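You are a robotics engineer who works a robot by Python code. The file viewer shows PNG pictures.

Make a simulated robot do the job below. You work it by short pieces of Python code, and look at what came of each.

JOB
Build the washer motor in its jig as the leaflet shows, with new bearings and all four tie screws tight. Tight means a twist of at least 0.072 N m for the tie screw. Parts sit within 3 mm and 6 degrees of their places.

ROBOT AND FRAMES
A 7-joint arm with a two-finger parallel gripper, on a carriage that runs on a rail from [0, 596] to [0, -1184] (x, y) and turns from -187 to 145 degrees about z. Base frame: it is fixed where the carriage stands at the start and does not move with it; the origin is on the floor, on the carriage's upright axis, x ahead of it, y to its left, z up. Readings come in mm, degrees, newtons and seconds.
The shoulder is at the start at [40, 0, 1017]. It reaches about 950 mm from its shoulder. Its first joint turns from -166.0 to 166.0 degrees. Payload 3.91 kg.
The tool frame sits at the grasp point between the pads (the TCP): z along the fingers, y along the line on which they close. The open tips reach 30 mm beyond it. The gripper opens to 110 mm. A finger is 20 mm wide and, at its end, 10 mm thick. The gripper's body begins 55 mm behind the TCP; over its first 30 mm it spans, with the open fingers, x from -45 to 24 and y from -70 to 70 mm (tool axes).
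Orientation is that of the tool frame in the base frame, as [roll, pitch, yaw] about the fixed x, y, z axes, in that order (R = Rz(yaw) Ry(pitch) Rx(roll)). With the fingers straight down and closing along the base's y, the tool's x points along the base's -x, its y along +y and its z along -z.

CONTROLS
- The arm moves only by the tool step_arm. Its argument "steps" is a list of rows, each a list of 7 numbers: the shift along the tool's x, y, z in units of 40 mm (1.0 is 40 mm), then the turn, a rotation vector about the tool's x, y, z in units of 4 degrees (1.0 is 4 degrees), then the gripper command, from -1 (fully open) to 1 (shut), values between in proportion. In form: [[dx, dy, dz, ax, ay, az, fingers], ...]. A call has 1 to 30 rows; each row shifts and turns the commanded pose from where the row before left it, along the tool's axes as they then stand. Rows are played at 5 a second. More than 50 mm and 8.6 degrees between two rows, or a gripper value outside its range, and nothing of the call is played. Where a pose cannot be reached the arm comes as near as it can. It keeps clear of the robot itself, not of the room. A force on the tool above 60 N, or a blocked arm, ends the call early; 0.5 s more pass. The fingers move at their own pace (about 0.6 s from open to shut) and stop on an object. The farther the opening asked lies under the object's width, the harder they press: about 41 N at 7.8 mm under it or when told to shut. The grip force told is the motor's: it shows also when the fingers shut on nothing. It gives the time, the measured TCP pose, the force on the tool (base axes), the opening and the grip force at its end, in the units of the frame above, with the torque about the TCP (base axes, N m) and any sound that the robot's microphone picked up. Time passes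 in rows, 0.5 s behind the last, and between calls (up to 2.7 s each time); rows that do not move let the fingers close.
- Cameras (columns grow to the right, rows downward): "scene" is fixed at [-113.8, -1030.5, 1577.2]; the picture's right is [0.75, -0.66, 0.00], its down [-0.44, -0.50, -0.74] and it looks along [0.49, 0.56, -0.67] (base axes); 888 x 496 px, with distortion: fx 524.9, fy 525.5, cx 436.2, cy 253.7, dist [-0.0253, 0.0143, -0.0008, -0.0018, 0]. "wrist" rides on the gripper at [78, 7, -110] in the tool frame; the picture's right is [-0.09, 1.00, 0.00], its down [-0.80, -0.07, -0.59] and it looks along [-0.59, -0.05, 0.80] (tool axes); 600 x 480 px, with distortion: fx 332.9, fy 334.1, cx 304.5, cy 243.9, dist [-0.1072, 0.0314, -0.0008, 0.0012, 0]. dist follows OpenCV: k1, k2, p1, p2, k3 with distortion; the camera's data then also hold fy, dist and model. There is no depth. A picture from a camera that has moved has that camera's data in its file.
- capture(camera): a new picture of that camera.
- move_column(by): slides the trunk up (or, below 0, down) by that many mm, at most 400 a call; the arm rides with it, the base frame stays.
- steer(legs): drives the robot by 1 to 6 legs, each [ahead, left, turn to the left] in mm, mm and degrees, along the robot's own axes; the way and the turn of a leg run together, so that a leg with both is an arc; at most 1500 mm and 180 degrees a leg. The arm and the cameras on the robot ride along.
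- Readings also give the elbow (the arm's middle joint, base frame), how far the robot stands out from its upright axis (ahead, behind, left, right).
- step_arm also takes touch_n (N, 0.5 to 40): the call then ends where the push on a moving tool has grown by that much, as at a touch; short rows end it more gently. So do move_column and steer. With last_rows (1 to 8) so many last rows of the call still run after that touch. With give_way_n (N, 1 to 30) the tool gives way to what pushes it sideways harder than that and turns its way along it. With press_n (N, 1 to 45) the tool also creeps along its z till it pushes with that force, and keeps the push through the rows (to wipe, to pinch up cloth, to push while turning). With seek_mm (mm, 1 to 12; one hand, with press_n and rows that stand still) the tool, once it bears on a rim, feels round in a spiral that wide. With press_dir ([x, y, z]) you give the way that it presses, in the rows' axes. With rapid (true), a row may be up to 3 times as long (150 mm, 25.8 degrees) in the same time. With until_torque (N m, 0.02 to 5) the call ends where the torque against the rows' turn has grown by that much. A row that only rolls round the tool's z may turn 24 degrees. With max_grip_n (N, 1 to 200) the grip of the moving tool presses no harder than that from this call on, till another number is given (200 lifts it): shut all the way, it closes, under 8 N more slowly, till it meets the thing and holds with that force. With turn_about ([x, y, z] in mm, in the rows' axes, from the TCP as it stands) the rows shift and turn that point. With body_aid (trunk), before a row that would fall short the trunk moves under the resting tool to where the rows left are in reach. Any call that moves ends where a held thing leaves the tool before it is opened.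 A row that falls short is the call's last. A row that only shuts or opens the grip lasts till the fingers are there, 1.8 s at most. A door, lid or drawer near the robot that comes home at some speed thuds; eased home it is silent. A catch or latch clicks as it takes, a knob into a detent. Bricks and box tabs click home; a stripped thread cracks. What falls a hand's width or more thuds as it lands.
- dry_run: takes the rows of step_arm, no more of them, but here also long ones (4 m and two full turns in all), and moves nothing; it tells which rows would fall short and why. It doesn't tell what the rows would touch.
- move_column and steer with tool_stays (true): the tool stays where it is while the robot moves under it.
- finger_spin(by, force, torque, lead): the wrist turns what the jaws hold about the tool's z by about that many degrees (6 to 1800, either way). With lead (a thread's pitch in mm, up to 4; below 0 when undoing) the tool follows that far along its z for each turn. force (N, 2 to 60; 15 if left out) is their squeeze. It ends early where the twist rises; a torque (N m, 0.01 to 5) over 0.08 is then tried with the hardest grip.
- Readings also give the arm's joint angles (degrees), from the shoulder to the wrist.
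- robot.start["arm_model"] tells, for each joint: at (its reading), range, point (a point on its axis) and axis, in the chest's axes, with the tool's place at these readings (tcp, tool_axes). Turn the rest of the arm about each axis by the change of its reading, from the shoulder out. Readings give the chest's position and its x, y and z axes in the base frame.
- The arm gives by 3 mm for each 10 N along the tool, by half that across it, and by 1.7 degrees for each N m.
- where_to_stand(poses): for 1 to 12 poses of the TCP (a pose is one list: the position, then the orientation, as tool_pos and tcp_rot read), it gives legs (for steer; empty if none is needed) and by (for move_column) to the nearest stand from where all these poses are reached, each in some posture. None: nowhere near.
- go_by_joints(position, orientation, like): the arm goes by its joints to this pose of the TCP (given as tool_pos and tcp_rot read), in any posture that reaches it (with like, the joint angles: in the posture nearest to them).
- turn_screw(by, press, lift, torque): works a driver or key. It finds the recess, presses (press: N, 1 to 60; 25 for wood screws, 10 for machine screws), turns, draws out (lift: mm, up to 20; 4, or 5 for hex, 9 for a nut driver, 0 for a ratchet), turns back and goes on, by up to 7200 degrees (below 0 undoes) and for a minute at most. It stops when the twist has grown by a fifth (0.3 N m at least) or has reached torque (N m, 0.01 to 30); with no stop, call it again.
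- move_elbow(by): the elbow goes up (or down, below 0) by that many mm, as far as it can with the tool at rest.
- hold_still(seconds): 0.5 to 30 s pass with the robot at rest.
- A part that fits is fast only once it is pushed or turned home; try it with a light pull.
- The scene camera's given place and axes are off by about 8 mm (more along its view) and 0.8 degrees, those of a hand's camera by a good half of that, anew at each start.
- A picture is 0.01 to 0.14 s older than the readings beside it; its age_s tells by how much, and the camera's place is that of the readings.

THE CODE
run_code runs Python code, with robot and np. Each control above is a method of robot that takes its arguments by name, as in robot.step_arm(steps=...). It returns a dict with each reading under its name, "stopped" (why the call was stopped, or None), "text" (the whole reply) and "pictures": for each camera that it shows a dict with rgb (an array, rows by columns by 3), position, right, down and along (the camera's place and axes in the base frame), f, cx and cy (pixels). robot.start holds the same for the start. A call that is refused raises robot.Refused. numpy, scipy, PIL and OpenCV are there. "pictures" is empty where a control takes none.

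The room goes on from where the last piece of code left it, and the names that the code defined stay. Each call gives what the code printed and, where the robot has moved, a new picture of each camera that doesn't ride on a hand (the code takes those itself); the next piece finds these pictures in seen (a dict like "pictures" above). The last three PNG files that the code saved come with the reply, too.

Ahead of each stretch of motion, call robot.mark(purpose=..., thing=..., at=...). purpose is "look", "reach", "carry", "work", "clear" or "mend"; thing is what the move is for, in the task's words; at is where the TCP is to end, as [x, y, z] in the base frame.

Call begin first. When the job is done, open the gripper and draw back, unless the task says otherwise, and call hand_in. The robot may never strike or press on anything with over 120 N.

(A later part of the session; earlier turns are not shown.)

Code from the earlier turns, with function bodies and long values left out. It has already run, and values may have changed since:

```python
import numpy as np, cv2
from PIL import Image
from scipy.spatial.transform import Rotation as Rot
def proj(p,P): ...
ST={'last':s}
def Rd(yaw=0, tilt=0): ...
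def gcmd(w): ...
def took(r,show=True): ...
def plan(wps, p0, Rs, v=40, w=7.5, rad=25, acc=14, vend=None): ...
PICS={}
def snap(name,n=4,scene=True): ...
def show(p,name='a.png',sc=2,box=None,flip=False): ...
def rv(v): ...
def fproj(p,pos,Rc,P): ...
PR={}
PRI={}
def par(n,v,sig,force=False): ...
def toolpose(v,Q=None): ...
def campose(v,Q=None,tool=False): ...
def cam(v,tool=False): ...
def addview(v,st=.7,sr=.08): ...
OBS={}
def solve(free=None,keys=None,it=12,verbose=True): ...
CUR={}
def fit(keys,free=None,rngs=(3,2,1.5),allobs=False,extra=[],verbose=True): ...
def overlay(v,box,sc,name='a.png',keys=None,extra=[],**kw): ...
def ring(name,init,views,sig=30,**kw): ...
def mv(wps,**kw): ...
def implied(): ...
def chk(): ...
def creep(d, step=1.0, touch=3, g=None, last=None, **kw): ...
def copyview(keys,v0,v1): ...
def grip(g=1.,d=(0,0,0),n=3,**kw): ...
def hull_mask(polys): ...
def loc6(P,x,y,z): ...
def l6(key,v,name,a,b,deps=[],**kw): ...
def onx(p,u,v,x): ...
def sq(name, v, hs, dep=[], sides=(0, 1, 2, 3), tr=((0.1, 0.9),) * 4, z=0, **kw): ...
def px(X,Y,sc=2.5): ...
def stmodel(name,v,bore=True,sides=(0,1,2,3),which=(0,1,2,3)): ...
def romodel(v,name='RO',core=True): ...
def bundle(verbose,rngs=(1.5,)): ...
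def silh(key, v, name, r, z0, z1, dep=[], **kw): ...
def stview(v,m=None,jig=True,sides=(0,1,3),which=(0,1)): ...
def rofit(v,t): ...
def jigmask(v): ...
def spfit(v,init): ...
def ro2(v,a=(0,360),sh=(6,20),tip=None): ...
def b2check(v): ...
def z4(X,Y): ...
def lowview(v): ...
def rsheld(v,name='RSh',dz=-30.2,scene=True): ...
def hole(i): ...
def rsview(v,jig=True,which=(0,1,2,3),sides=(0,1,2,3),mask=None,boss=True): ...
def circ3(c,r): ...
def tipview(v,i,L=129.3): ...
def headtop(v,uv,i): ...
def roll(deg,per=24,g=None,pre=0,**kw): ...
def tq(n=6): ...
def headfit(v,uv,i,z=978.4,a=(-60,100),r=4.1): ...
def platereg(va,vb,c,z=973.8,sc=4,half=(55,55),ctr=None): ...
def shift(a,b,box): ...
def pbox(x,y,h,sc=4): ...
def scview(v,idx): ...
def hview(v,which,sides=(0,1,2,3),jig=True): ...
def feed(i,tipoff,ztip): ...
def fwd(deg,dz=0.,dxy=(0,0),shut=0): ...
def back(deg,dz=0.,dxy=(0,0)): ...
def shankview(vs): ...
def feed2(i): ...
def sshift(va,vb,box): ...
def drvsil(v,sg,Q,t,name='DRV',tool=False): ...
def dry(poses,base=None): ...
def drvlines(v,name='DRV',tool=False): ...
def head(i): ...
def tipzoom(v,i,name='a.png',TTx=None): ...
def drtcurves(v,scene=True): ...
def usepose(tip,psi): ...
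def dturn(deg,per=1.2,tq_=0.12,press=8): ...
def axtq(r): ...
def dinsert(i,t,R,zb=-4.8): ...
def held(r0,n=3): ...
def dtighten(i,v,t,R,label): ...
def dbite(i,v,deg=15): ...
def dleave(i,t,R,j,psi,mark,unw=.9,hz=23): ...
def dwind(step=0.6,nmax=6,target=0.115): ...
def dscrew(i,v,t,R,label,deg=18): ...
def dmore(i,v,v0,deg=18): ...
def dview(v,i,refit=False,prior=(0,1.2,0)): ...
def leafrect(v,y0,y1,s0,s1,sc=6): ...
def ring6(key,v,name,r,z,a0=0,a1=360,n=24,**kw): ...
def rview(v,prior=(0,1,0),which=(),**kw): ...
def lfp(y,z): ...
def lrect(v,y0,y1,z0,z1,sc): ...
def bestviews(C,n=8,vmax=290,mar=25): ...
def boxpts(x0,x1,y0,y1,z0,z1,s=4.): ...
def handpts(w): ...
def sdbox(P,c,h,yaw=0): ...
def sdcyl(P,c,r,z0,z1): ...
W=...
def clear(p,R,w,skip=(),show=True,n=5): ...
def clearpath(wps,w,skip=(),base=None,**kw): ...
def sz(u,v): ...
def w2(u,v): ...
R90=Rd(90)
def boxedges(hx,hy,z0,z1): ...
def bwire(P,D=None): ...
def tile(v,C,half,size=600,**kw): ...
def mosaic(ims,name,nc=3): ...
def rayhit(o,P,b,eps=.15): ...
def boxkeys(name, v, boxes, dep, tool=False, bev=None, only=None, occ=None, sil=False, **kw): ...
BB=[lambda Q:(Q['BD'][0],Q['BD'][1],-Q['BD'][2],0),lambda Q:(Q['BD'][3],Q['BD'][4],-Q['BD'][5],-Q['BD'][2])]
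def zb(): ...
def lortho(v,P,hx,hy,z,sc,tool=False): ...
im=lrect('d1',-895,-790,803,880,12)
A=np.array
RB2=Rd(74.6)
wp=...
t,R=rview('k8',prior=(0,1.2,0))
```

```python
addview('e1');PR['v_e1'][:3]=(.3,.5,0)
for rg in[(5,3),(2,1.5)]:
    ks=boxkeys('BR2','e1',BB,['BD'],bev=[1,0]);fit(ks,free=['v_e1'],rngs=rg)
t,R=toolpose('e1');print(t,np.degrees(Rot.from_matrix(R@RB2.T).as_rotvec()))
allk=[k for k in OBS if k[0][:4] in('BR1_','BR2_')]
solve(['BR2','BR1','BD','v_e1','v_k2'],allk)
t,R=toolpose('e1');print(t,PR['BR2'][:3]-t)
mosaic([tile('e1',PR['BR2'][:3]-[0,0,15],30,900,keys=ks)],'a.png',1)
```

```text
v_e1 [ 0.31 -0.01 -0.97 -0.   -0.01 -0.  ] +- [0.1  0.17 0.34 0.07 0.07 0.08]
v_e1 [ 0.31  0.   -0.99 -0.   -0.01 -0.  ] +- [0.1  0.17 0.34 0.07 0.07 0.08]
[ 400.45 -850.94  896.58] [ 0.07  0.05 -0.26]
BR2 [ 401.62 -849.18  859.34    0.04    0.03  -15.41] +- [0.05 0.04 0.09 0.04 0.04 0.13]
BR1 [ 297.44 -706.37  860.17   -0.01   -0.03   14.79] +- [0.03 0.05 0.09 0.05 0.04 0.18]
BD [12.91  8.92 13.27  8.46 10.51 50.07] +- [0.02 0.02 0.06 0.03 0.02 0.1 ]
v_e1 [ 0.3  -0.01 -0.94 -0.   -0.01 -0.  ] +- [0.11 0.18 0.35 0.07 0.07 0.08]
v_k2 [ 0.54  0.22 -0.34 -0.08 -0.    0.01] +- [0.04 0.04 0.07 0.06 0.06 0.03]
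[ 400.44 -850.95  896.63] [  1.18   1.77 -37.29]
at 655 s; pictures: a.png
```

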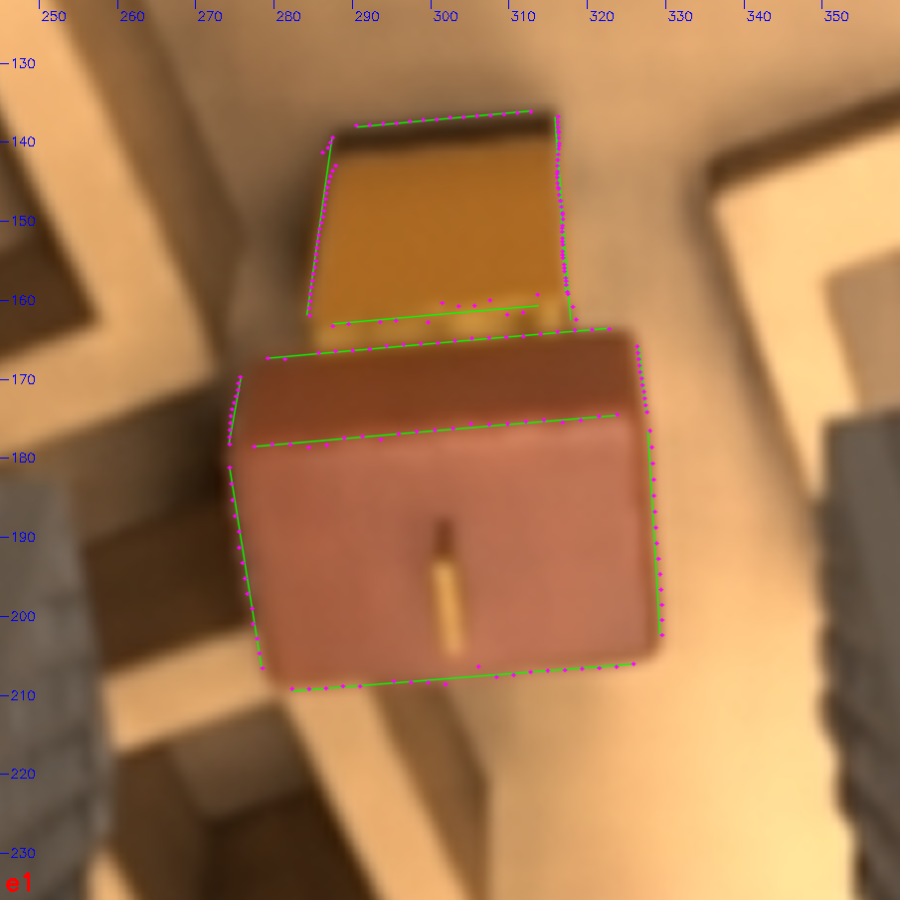

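```python
t,R=toolpose('e1');ST['cmd']=(t,RB2)
r=mv([(t+[1.2,1.8,-18.1],RB2)],v=12,w_open=34)
r=grip(1.0,n=3)
snap('e2',scene=False);chk()
show(PICS['e2'],'a.png',2)
```

```text
t 655.8 pos [400.3, -848.9, 881.8] rot [-179.9, 0.1, -105.7] F [-1.3, 0.9, -0.2] T [-0.01, 0.01, 0.0] w 34.4 gf 0.0 stop None
   > joints allow a turn about the tool's z of: [330.0, -130.0]
   > stops so far: 2
t 656.8 pos [400.3, -848.8, 882.0] rot [-180.0, 0.1, -105.7] F [0.1, 0.7, 0.9] T [0.03, 0.02, -0.02] w 24.8 gf 41.1 stop None
   > mean force: [0.15, 0.15, 0.06]
   > joints allow a turn about the tool's z of: [330.0, -130.0]
   > stops so far: 2
  cmd [ 401.64 -849.15  878.53] pic-cmd [-0.89  1.29  1.17] rot [ 0.1   0.06 -0.19] read-cmd [-1.34  0.35  3.47]
at 657 s; pictures: scene, a.png
```

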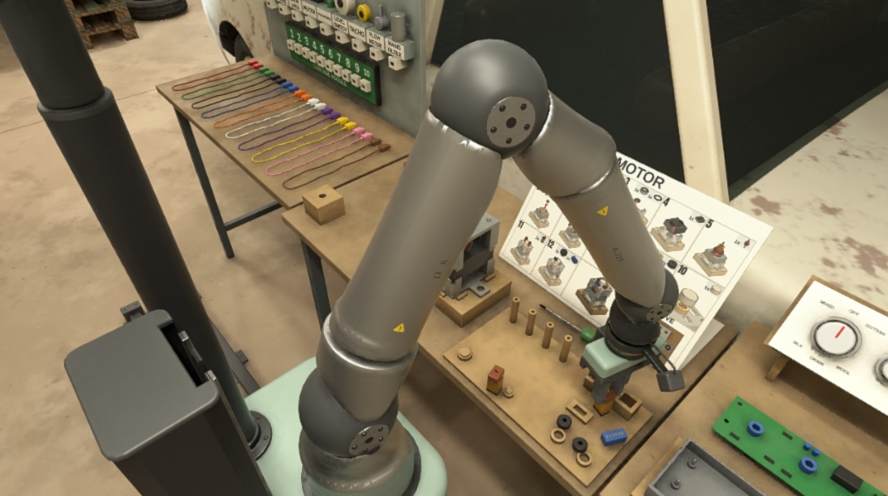

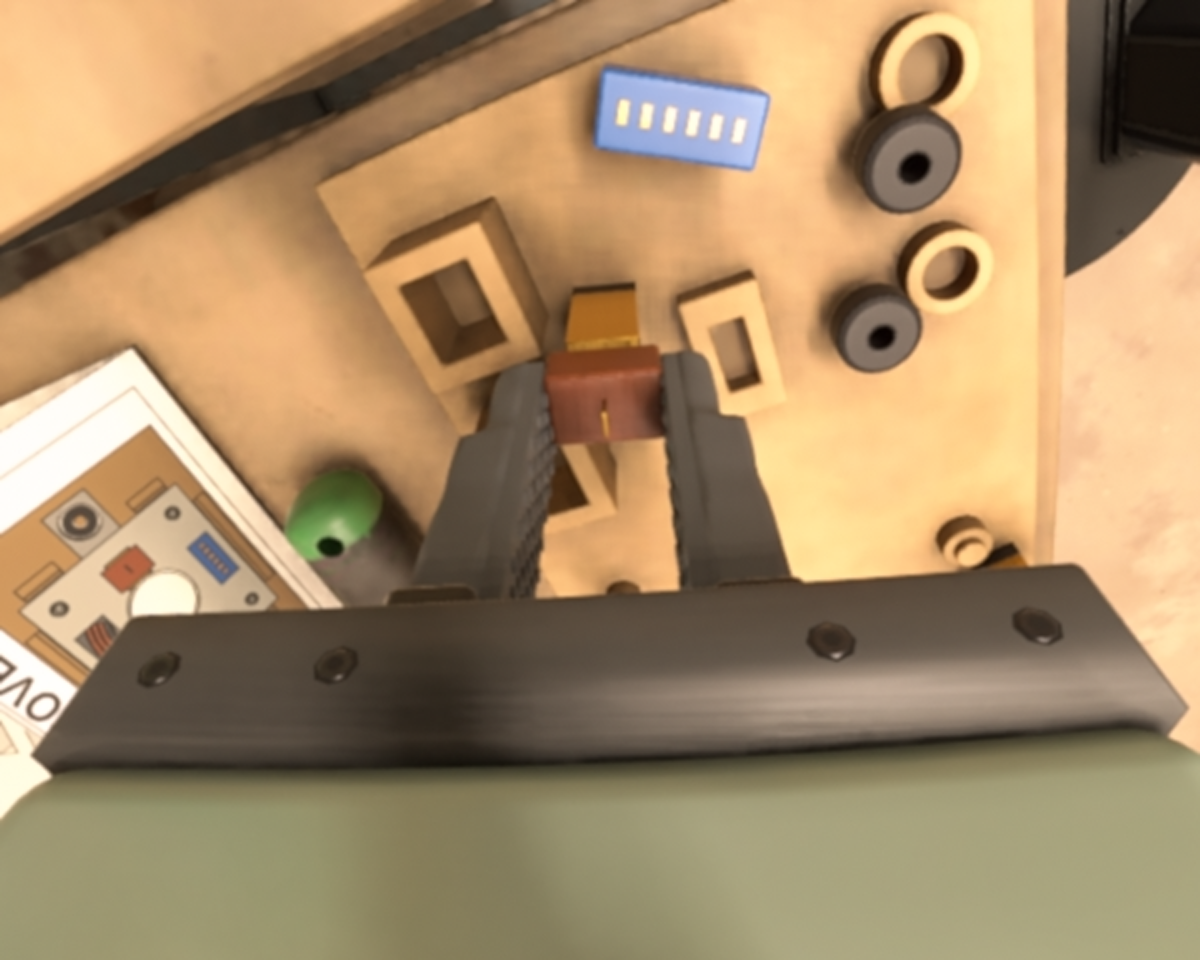

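```python
W.pop('br2')
robot.mark(purpose='carry',thing='carbon brush',at=[420.6,-439.8,1008])
p,_=ST['cmd']
r=mv([(A([p[0],p[1],990.]),RB2)],v=36)
p0=implied()[0]
r=took(robot.steer(legs=[[0,200,0]]))
print(r['text'])
snap('e3');t,R=implied();print(p0,t,t-p0,np.degrees(Rot.from_matrix(R@RB2.T).as_rotvec()))
show(PICS['e3'],'a.png',2)
```

```text
t 658.4 pos [401.1, -849.2, 990.5] rot [-179.9, 0.1, -105.7] F [0.3, -0.5, -0.1] T [0.01, 0.01, 0.04] w 24.8 gf 41.4 stop None
   > joints allow a turn about the tool's z of: [330.0, -70.0]
   > stops so far: 2
t 660.1 pos [401.1, -652.3, 991.1] rot [-179.9, 0.1, -105.7] F [-0.4, -0.3, -0.6] T [-0.01, 0.02, 0.0] w 24.8 gf 41.1 stop None
   > stops so far: 2
time: 660.1
tool_pos: [401.1, -652.3, 991.1]
tcp_rot: [-179.9, 0.1, -105.7]
wrist_force: [-0.4, -0.3, -0.6]
ft_torque: [-0.01, 0.02, 0.0]
grip_width: 24.8
grasp_force: 41.1
joint angles: [8.2, 8.1, -16.4, 121.2, 3.1, 51.0, -100.4]
elbow: [124.7, -522.4, 1391.5]
trunk travel left (down, up): [-467.0, 123.0]
robot x, y, heading: [3.0, -500.5, 0.4]
stands out: [461.0, 209.0, 1305.0, 897.0]
chest position: [0.0, -499.2, 1021.6]
chest axes: [[1.0, 0.0058, 0.0], [-0.0058, 1.0, 0.0], [0.0, 0.0, 1.0]]
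stops so far: 2
[ 400.3  -849.23  991.29] [ 400.2  -649.67  989.39] [ -0.1  199.56  -1.9 ] [ 0.11  0.11 -0.23]
at 660 s; pictures: scene, a.png
```

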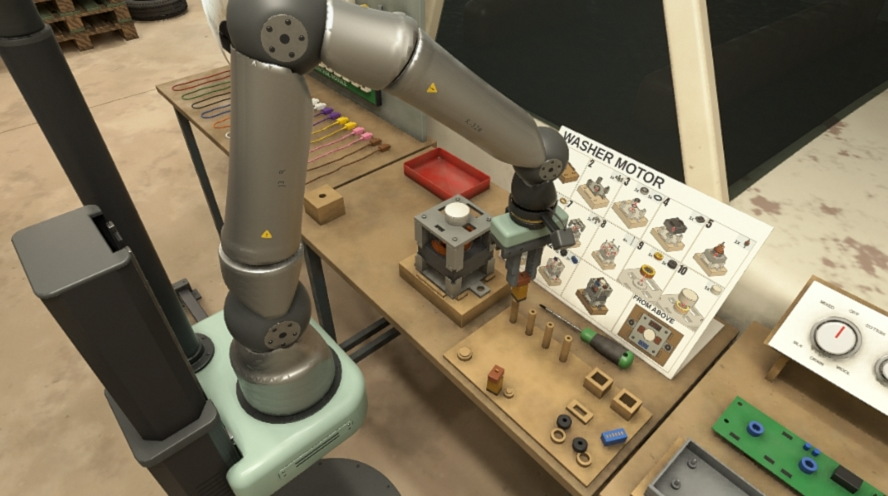

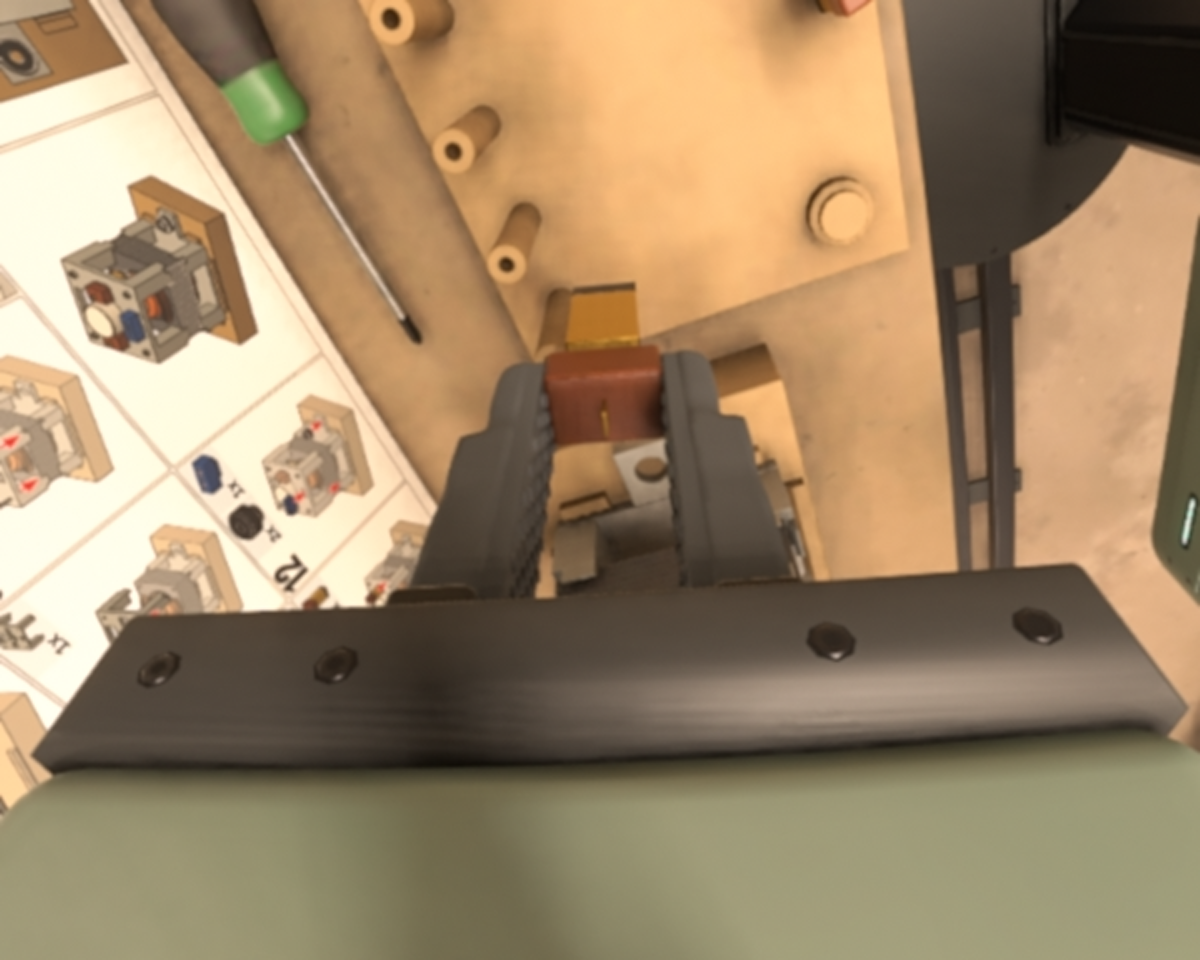

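```python
BBT=[lambda Q:(Q['BD'][1],Q['BD'][0],0,Q['BD'][2]),lambda Q:(Q['BD'][4],Q['BD'][3],Q['BD'][2],Q['BD'][5])]
def btool(v,init,sig=(2,.3,1.5,.5,1.,.5)):
    if 'v_'+v not in PR: addview(v)
    nm='BT'+v;par(nm,init,np.array(sig),force=True)
    for rg in[(4,2.5),(2,1.5)]:
        ks=boxkeys(nm,v,BBT,['BD'],tool=True,bev=[1,0],mask='none')
        # drop the head's side edges, which touch the pads
        for k in list(ks):
            bi,ei=map(int,k[0].split('_e')[1].split('_'))
            if bi==0 and ei not in(0,1,6,7): ks.remove(k);CUR.pop(k);OBS.pop(k,None)
        fit(ks,free=[nm],rngs=rg,verbose=rg[0]==2)
    return nm,ks
ims=[]
for v in('e2','e3'):
    nm,ks=btool(v,[1,0,20.5,0,0,0]);ims.append(overlay(v,(262,130,342,230),8,None,keys=ks))
Image.fromarray(np.hstack(ims)).save('a.png')
# tool pose at the grasp, from the static things around
ks=copyview([k for k in CUR if k[1]=='e1' and 0],'e1','e2')
print(PR['BR2'][:3],toolpose('e2')[0])
# windows
par('RW',[9.2,21.9,44.1,-46.3,-37.4,10.7,29,49,22],1.,force=True)
def winkeys(v,which=('n','f','s','b'),occ=None,mask=None):
    ks=[];o=campose(v)[0]
    defs={'n':lambda w:(-w[0],w[0],-w[2],-w[1]),'f':lambda w:(-w[0],w[0],w[1],w[2]),'s':lambda w:(w[3],w[4],-w[5],w[5]),'b':lambda w:(w[6],w[7],-w[8],w[8])}
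    for nm in which:
        for i in range(4):
            def cn(Q,j,nm=nm):
                x0,x1,y0,y1=defs[nm](Q['RW']);return [(x0,y0,0),(x0,y1,0),(x1,y1,0),(x1,y0,0)][j%4]
            ks+=l6('win%s%d'%(nm,i),v,'RS2',lambda Q,i=i,cn=cn:cn(Q,i),lambda Q,i=i,cn=cn:cn(Q,i+1),['RW'],n=12,t0=.12,t1=.88,mask=mask)
    return ks
ks=winkeys('c3',('s',))+winkeys('k3',('n','s'))+winkeys('k4',('n','s'))+winkeys('m10',('n','s'))+winkeys('k8',('n',))+winkeys('c4',('s',))
fit(ks,free=['RW'],rngs=(2.5,2,1.5))
mosaic([tile(v,[420.6,-490,974],50,600,keys=ks) for v in('c3','k3','k4','m10','k8','c4')],'b.png')
```

```text
BTe2 [ 1.6  -0.1  20.    0.12 -0.34  0.  ] +- [0.3  0.15 0.55 0.28 0.19 0.35]
BTe3 [ 1.46 -0.01 20.12  0.19 -0.31 -0.07] +- [0.3  0.15 0.55 0.28 0.19 0.36]
[ 401.62 -849.18  859.34] [ 400.75 -847.87  879.7 ]
RW [  9.31  21.93  44.2  -46.4  -37.36  10.67  29.    49.    22.  ] +- [0.03 0.04 0.04 0.04 0.04 0.03 1.   1.   1.  ]
at 660 s; pictures: a.png, b.png
```

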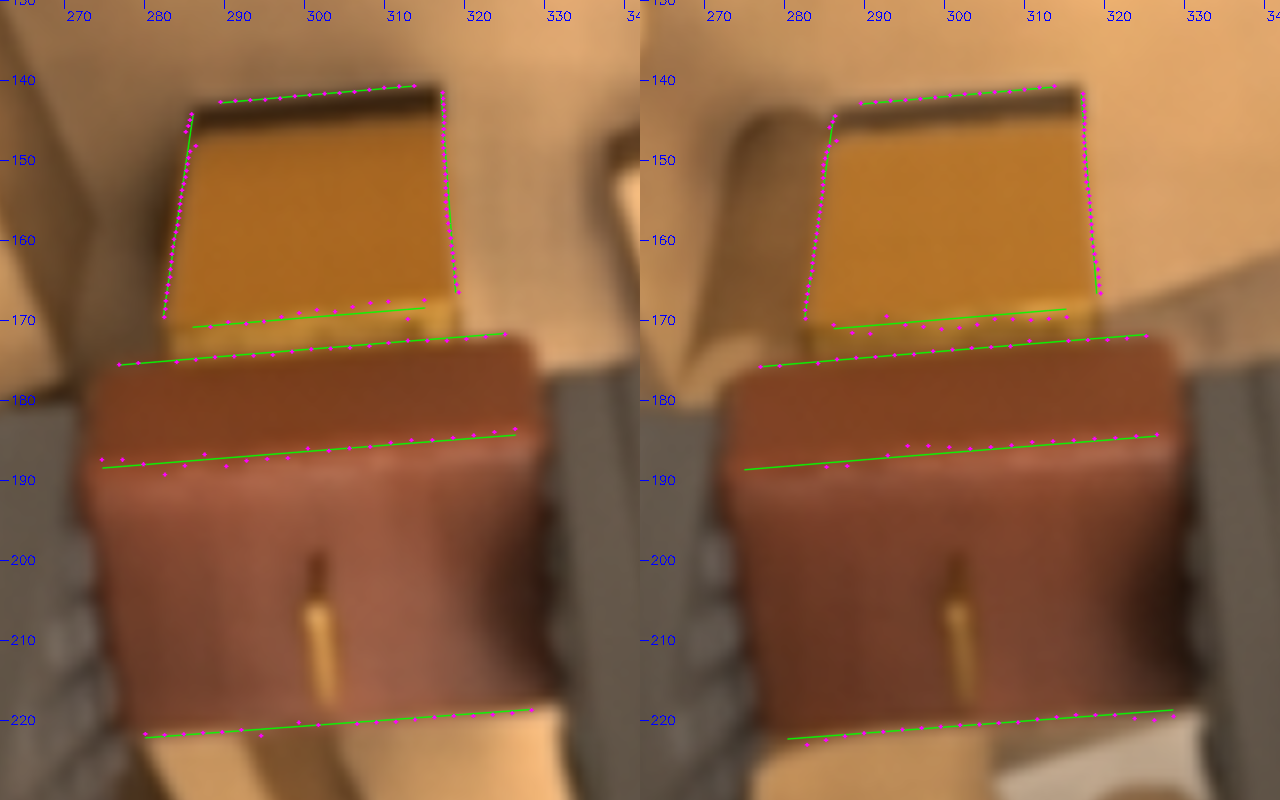

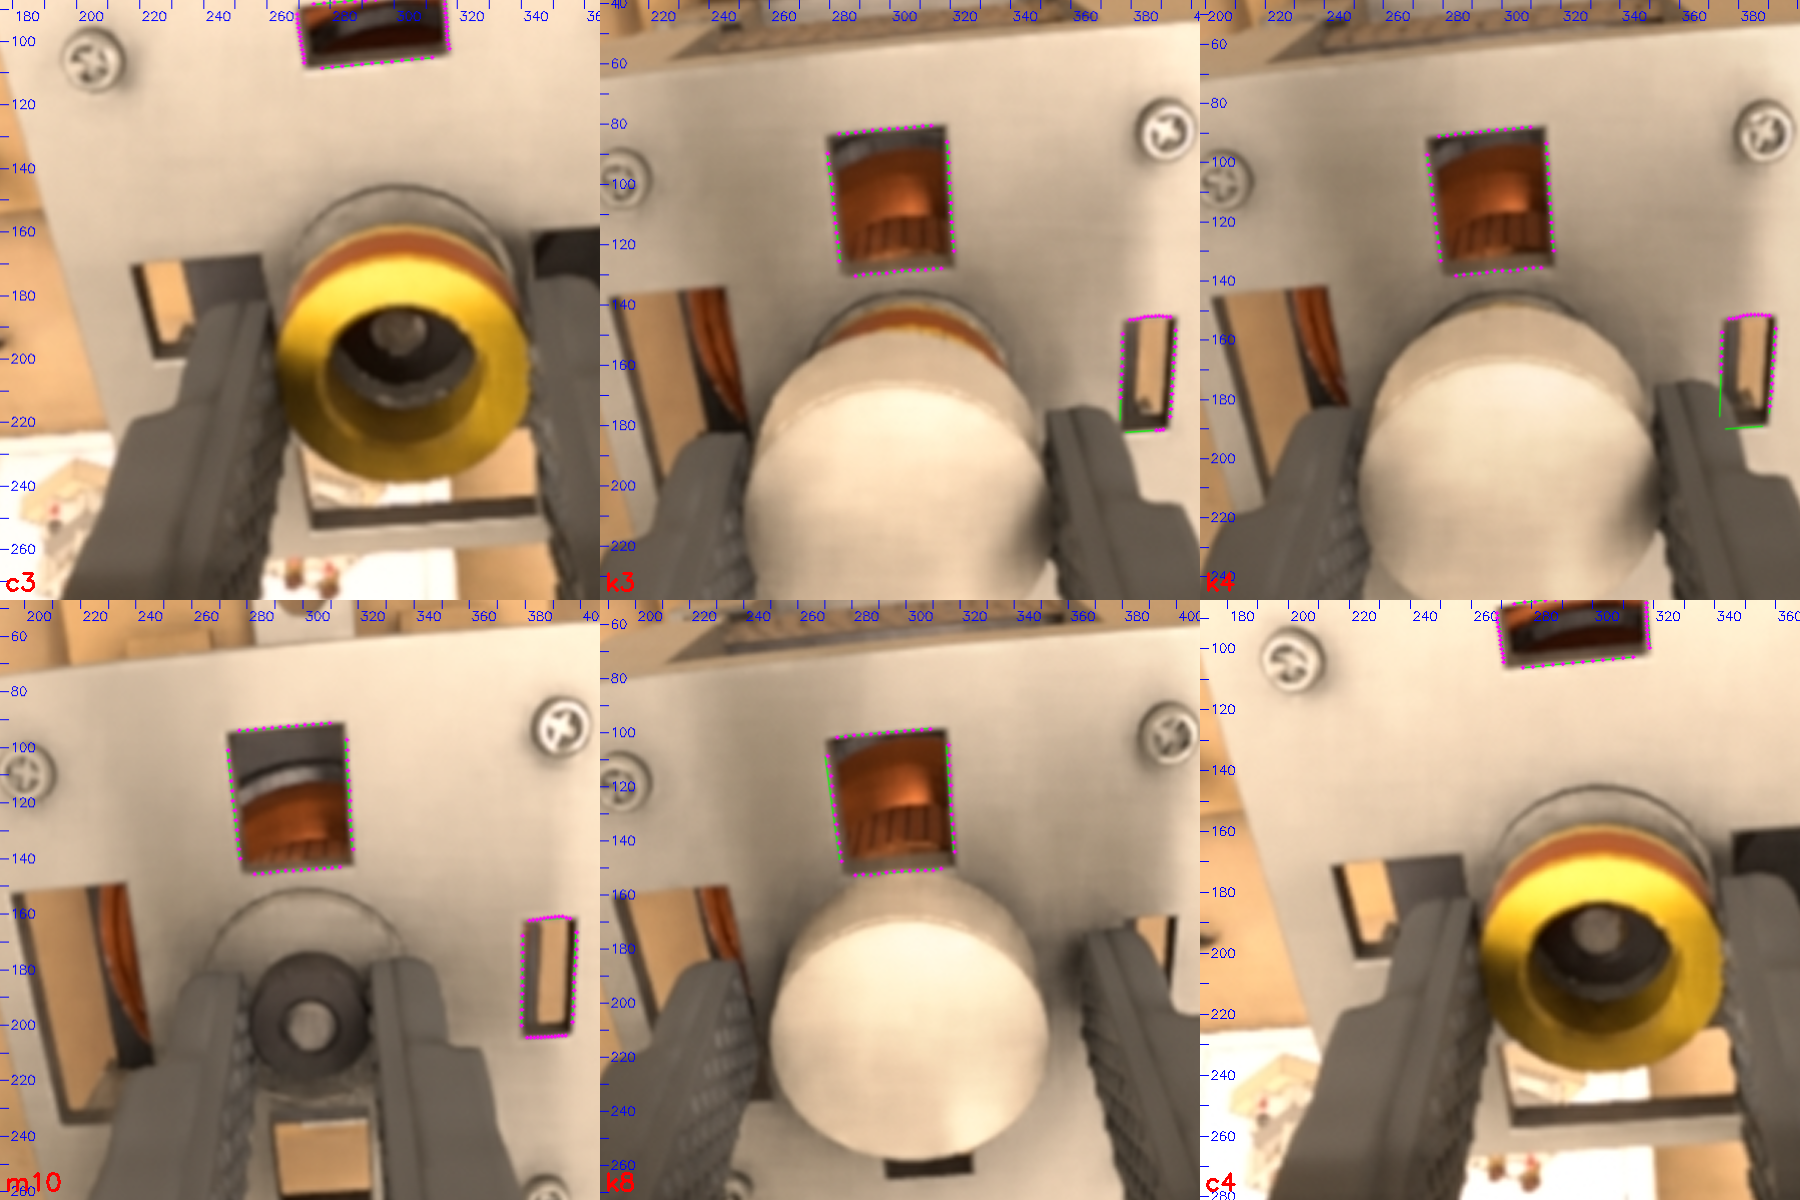

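```python
t,R=implied();ST['cmd']=(A([400.4,-649.5,990.3]),RB2)
wp=[(A([410,-590,1082.]),Rd(82)),(A([420.7,-438.0,1082.]),R90),(A([420.7,-438.0,1070.]),R90)]
path,_=plan(wp,*ST['cmd'],v=10,w=3,rad=[45,10],acc=50)
Pb=boxpts(-10,12,-9,9,20,72)
print(min((round(float(W[k](q+Pb@Rq.T).min()),1),k) for q,Rq in path for k in('motor','top','heads','posts')))
r=mv(wp,rad=[45,10],v=34)
snap('e4');chk()
show(PICS['e4'],'a.png',2)
```

```text
(3.8, 'top')
t 663.2 pos [421.8, -438.9, 1072.7] rot [-180.0, -0.2, -90.5] F [0.4, 0.0, -0.2] T [0.01, 0.02, 0.01] w 24.8 gf 40.8 stop None
   > joints allow a turn about the tool's z of: [250.0, -90.0]
   > stops so far: 2
  cmd [ 420.7 -438.  1070. ] pic-cmd [-0.5  -0.41  1.15] rot [-0.09  0.2  -0.28] read-cmd [ 1.1 -0.9  2.7]
at 663 s; pictures: scene, a.png
```

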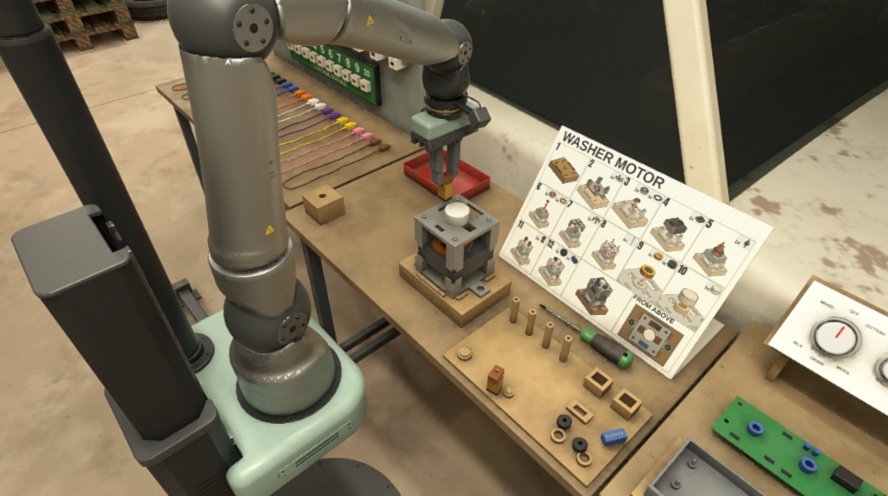

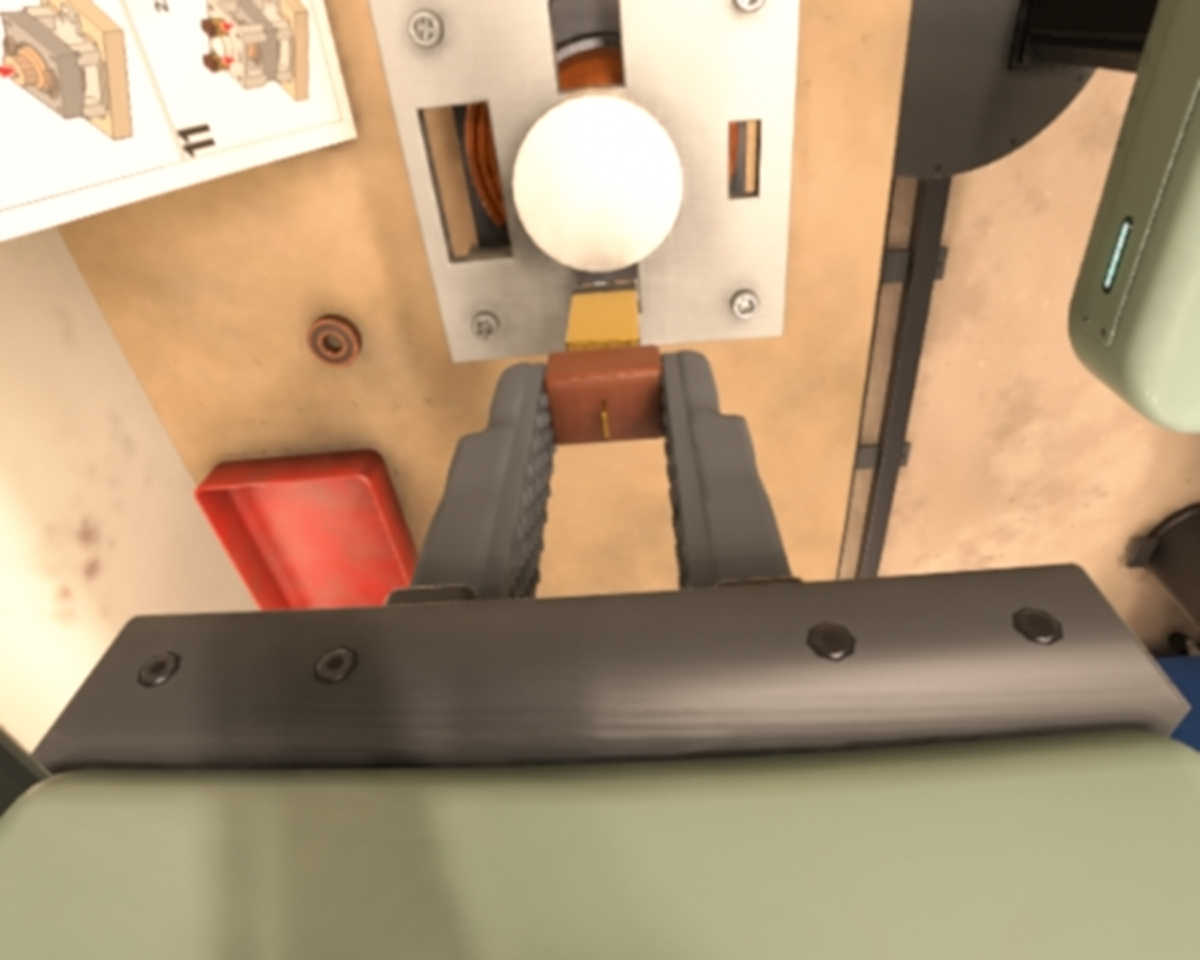

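```python
ks=winkeys('k3',('b',))+winkeys('m10',('b',))+winkeys('k4',('b',))+winkeys('c3',('b',))
def capmask(v,extra=[]):
    P=np.vstack([circ3([420.6,-473.05,z],23.3) for z in(974,994.5)])
    hs=[cv2.convexHull(fproj(PICS[v],*campose(v),P).astype(np.float32))[:,0]]
    for e,tool in extra: hs.append(cv2.convexHull(fproj(PICS[v],*campose(v,None,tool),e).astype(np.float32))[:,0])
    return hull_mask(hs)
def tview(v,prior=(0,1,0),wins=('n','f','s','b'),extra=[],free=[],sides=(0,1,2,3),verbose=True):
    addview(v);PR['v_'+v][:3]=prior
    for i,rg in enumerate([(5,3),(2,1.5)]):
        m=capmask(v,extra)
        ks=sq('RS2',v,lambda Q:Q['RSd'][0],['RSd'],sides=sides,mask=m,tr=((.05,.95),)*4)+winkeys(v,wins,mask=m)
        fit(ks,free=['v_'+v]+(free if i else []),rngs=rg,verbose=verbose and i==1)
    return ks
def bpts(nm): 
    D=PR['BD'];return np.array([loc6(PR[nm],a*(D[4]+.7),b*(D[0]+.7),z) for a in(-1,1) for b in(-1,1) for z in(0,13)]+[loc6(PR[nm],a*(D[4]+.7),b*(D[3]+.7),52) for a in(-1,1) for b in(-1,1)])
v='e4'
ks=tview(v,wins=('n','s'),extra=[(bpts('BTe3'),True)])
kb=winkeys(v,('b',),mask=capmask(v));fit(kb,free=['RW'],rngs=(5,3,2));PRI['RW']=(PR['RW'].copy(),np.ones(9)*.05)
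PR['RW'][:6]=[9.31,21.93,44.2,-46.4,-37.36,10.67];print(PR['RW'])
t,R=toolpose(v);print(t,np.degrees(Rot.from_matrix(R@R90.T).as_rotvec()))
print('brush bottom rel. shield',t+R@loc6(PR['BTe3'],0,0,51.5)-PR['RS2'][:3],'head',t+R@loc6(PR['BTe3'],0,0,13.3)-PR['RS2'][:3])
kc=ring('CAP2',[420.6,-473.05,993.6,22.4],[v],sig=np.array([2,2,.3,.3]),pol=-1,n=48);fit(kc,free=['CAP2'],rngs=(3,2,1.5))
overlay(v,(170,0,420,230),5,'a.png');
```

```text
v_e4 [ 1.12  0.76  0.55  0.01 -0.03  0.06] +- [0.15 0.16 0.22 0.08 0.08 0.06]
RW [  9.2   21.9   44.1  -46.3  -37.4   10.7   28.99  49.3   22.19] +- [1.   1.   1.   1.   1.   1.   0.11 0.11 0.09]
[  9.31  21.93  44.2  -46.4  -37.36  10.67  28.99  49.3   22.19]
[ 421.31 -437.65 1071.71] [-0.08  0.17 -0.22]
brush bottom rel. shield [ 0.65 34.11 26.28] head [ 0.64 33.95 64.48]
CAP2 [ 420.73 -473.01  993.61   22.48] +- [0.13 0.15 0.3  0.1 ]
at 663 s; pictures: a.png
```

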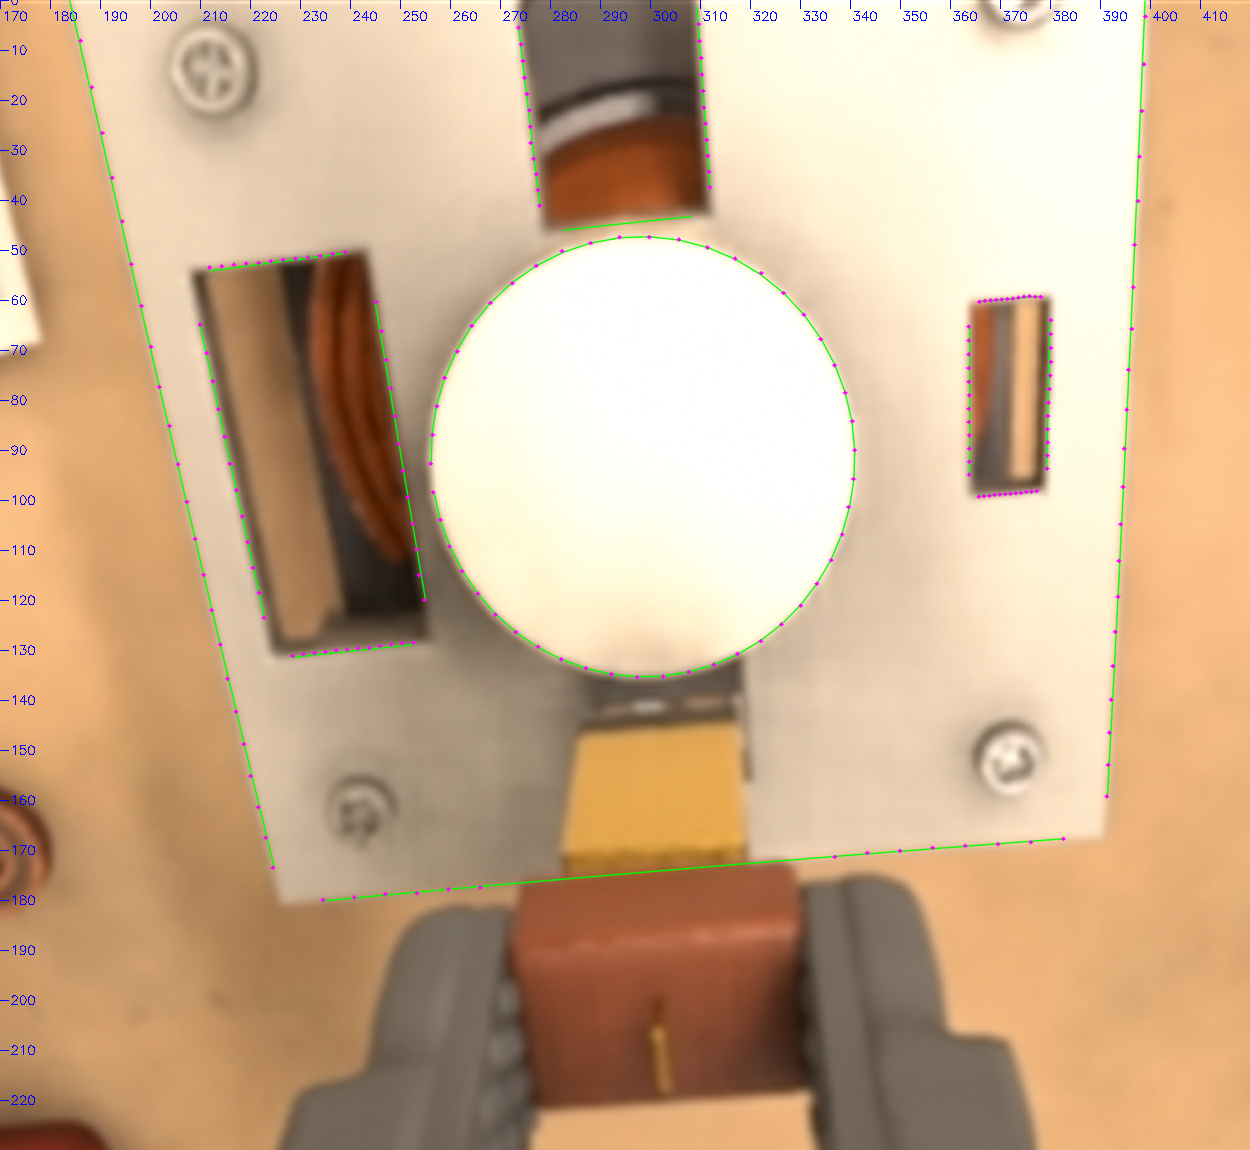

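```python
t,R=toolpose('e4');ST['cmd']=(t,R90)
r=creep((-0.55,-0.15,-22),step=3.5,touch=3)
def bcheck(v,nm,wins=('n','s','b')):
    snap(v,scene=False)
    ks=tview(v,prior=(.8,1,.4),wins=wins,extra=[(bpts(nm),True)])
    t,R=toolpose(v);print('tool',t,np.degrees(Rot.from_matrix(R@R90.T).as_rotvec()))
    n2,kb=btool(v,PR[nm],sig=(1,.2,.5,.3,.7,.3))
    for n in(nm,n2): print(n,'bottom rel.',t+R@loc6(PR[n],0,0,51.5)-PR['RS2'][:3],'head',t+R@loc6(PR[n],0,0,13.3)-PR['RS2'][:3])
    overlay(v,(170,0,420,240),4.5,'a.png');return t,R
t,R=bcheck('e5','BTe3')
```

```text
t 665.0 pos [421.2, -439.6, 1050.3] rot [-180.0, -0.2, -90.5] F [0.6, 0.4, 0.4] T [0.02, -0.02, 0.01] w 24.8 gf 40.7 stop None
   > joints allow a turn about the tool's z of: [250.0, -90.0]
   > stops so far: 2
v_e5 [ 0.19  1.24  0.24 -0.   -0.03  0.2 ] +- [0.11 0.12 0.15 0.08 0.07 0.05]
tool [ 421.48 -437.56 1050.42] [-0.08  0.08 -0.24]
BTe5 [ 1.25 -0.05 20.28  0.23  0.37 -0.05] +- [0.21 0.12 0.37 0.22 0.19 0.26]
BTe3 bottom rel. [ 0.92 34.2   4.99] head [ 0.85 34.04 43.19]
BTe5 bottom rel. [ 0.99 33.8   4.83] head [ 0.89 34.09 43.03]
at 665 s; pictures: scene, a.png
```

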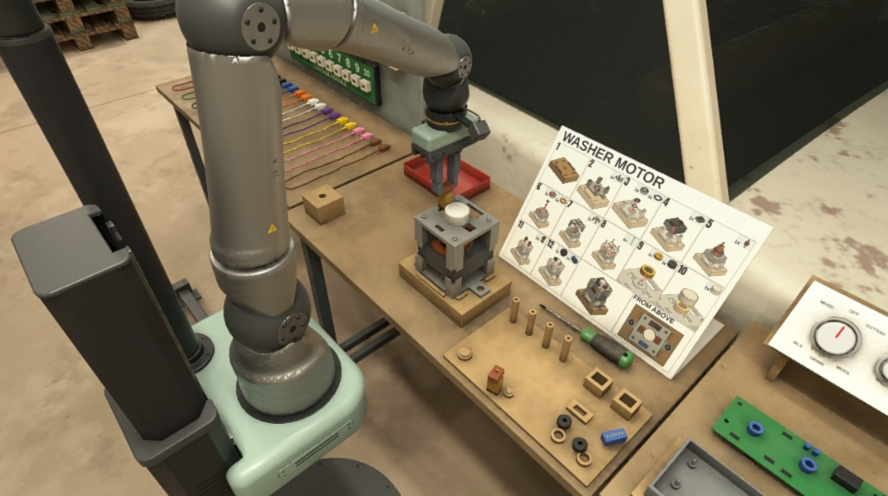

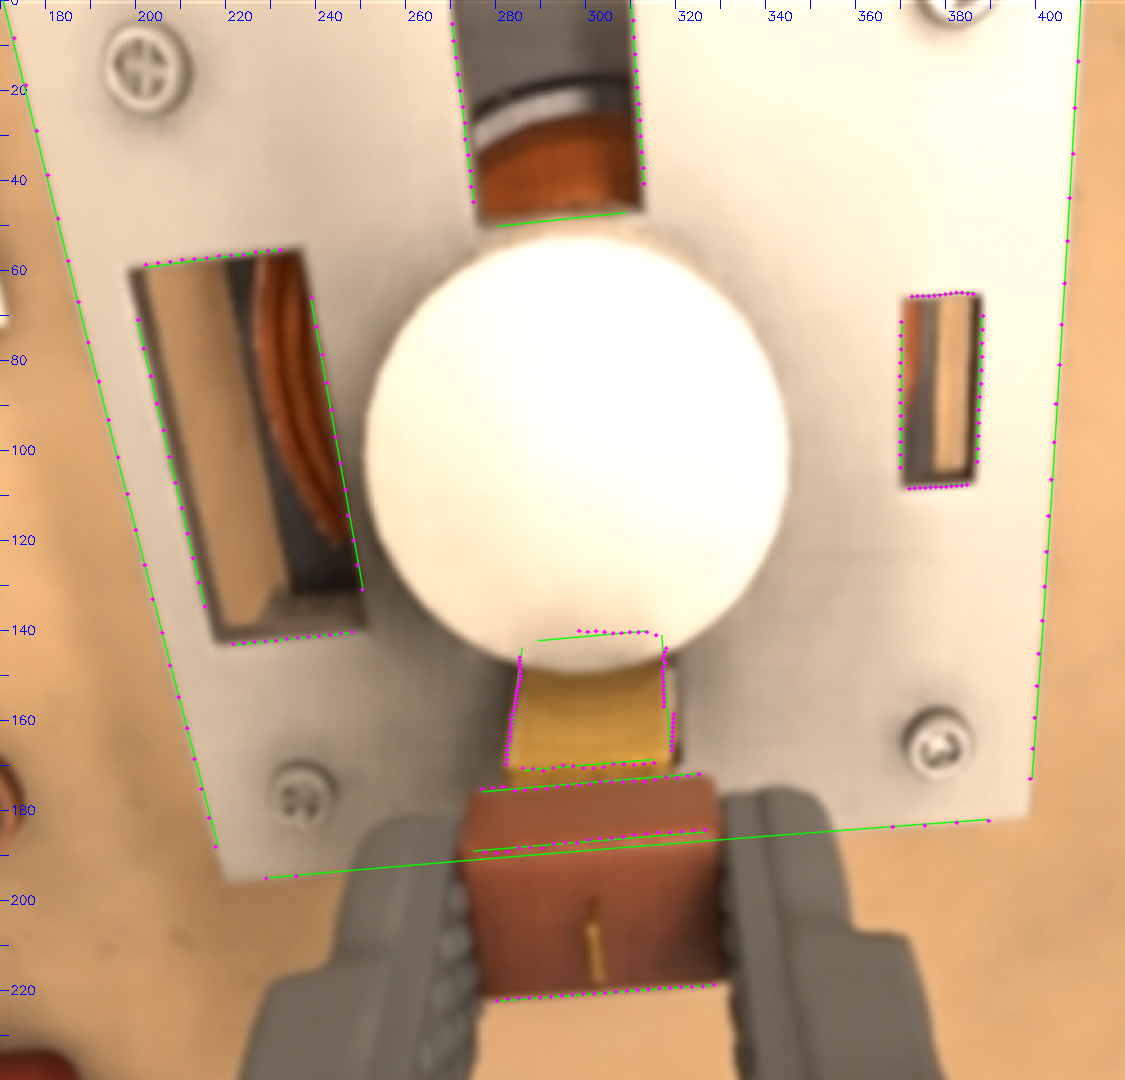

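```python
ST['cmd']=(t,R90)
r=creep((-0.9,-0.8,-3),step=1.2,touch=3)
t,R=bcheck('e6','BTe3')
```

```text
t 666.0 pos [420.9, -440.7, 1046.9] rot [-180.0, -0.2, -90.5] F [-0.5, 0.3, -0.8] T [0.03, -0.03, -0.02] w 24.8 gf 41.2 stop None
   > joints allow a turn about the tool's z of: [250.0, -90.0]
   > stops so far: 2
v_e6 [ 0.6   2.25  0.95  0.01 -0.03  0.17] +- [0.11 0.11 0.15 0.08 0.07 0.04]
tool [ 420.27 -438.55 1047.3 ] [-0.02  0.03 -0.2 ]
BTe6 [ 1.35 -0.07 20.16  0.14  0.05  0.  ] +- [0.21 0.11 0.37 0.23 0.2  0.26]
BTe3 bottom rel. [-0.22 33.28  1.87] head [-0.33 33.09 40.07]
BTe6 bottom rel. [-0.21 33.07  1.83] head [-0.28 33.12 40.03]
at 666 s; pictures: scene, a.png
```

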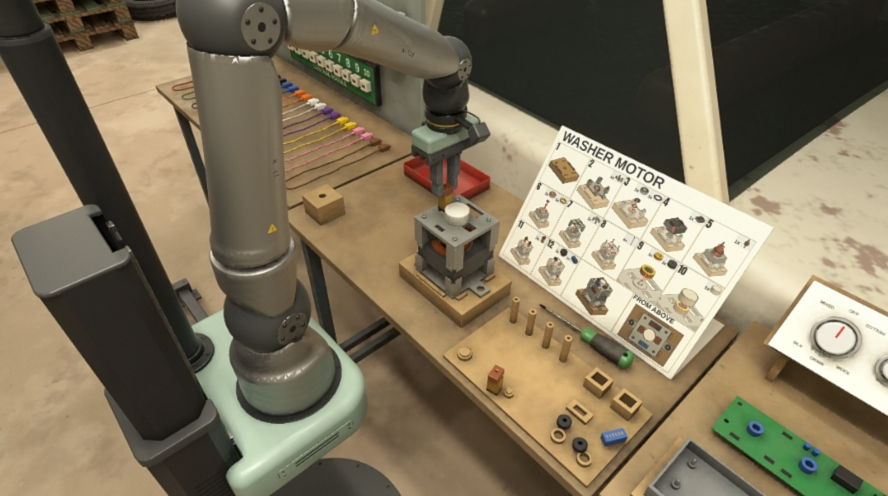

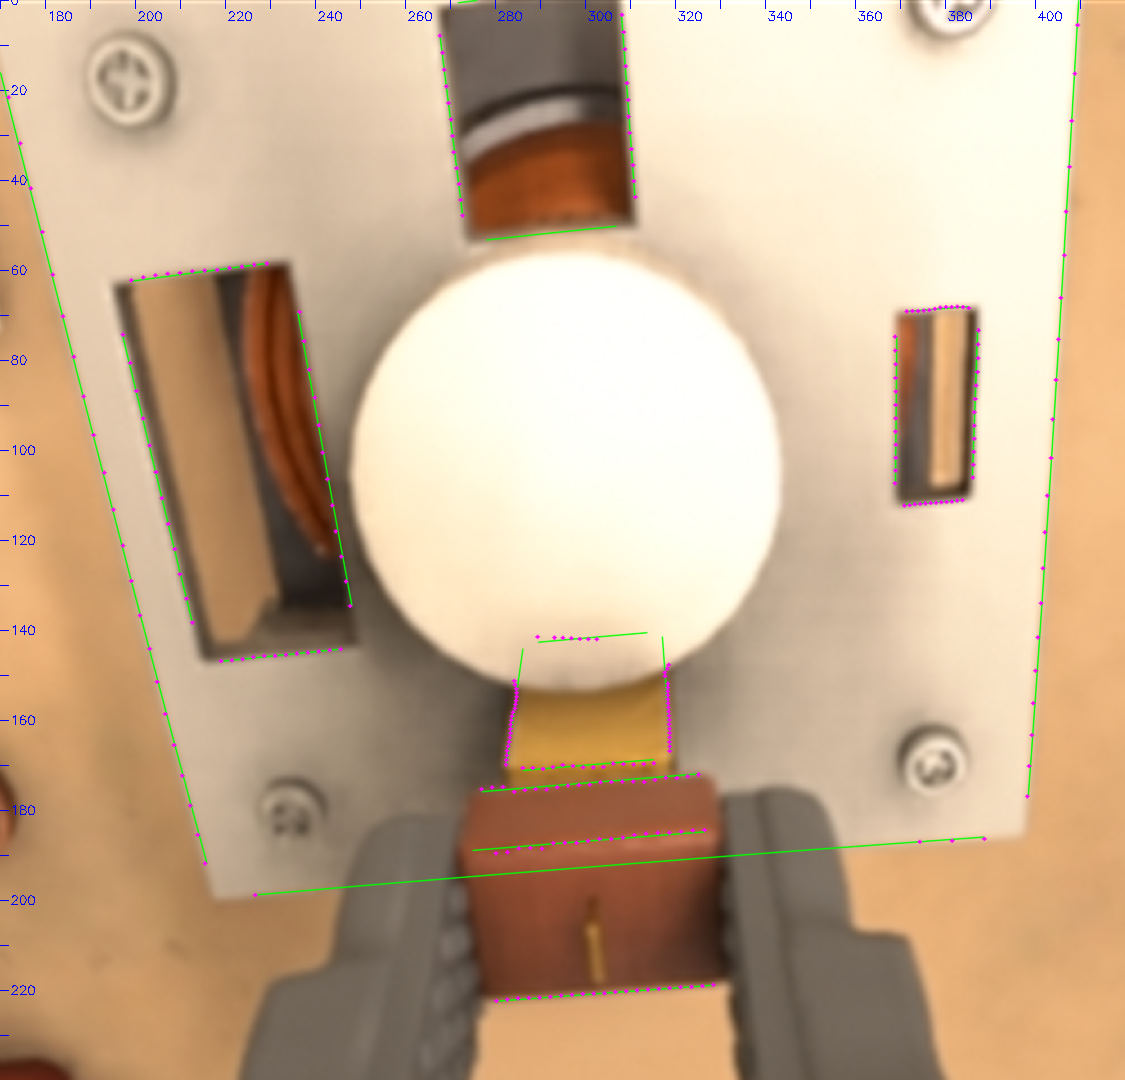

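```python
ST['cmd']=(t,R90)
def down(ds,touch=5,g=1.0):
    p,R=ST['cmd']
    rows=[[*map(float,R.T@np.array(d if hasattr(d,'__len__') else (0,0,-d))/40),0,0,0,g] for d in ds]
    r=took(robot.step_arm(steps=rows,touch_n=touch));return r
r=down([(0.1,0.05,-1.2)]*2+[1.2]*2+[3.0]*10+[1.5]*2+[1.0]*7)
t,R=bcheck('e7','BTe3')
```

```text
t 670.4 pos [421.1, -441.5, 1007.7] rot [-180.0, -0.1, -90.5] F [0.8, -0.2, 0.7] T [0.0, -0.01, 0.01] w 24.8 gf 40.9 stop stopped in row 20: the force on the tool changed by as much as was asked; the commanded pose now lies on the row's line, as far along as the tool got
   > joints allow a turn about the tool's z of: [250.0, -90.0]
   > heard: snap
   > stops so far: 2
   > stopped in row 20: the force on the tool changed by as much as was asked; the commanded pose now lies on the row's line, as far along as the tool got
v_e7 [ 0.66  1.06  0.92 -0.04 -0.04  0.17] +- [0.07 0.07 0.11 0.07 0.07 0.04]
tool [ 420.78 -438.55 1008.37] [-0.07  0.07 -0.22]
BTe7 [ 1.32 -0.01 20.23  0.17  0.04 -0.04] +- [0.28 0.2  0.46 0.29 0.57 0.27]
BTe3 bottom rel. [  0.25  33.22 -37.07] head [ 0.17 33.06  1.13]
BTe7 bottom rel. [  0.23  33.04 -37.18] head [ 0.16 33.11  1.02]
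at 670 s; pictures: scene, a.png
```

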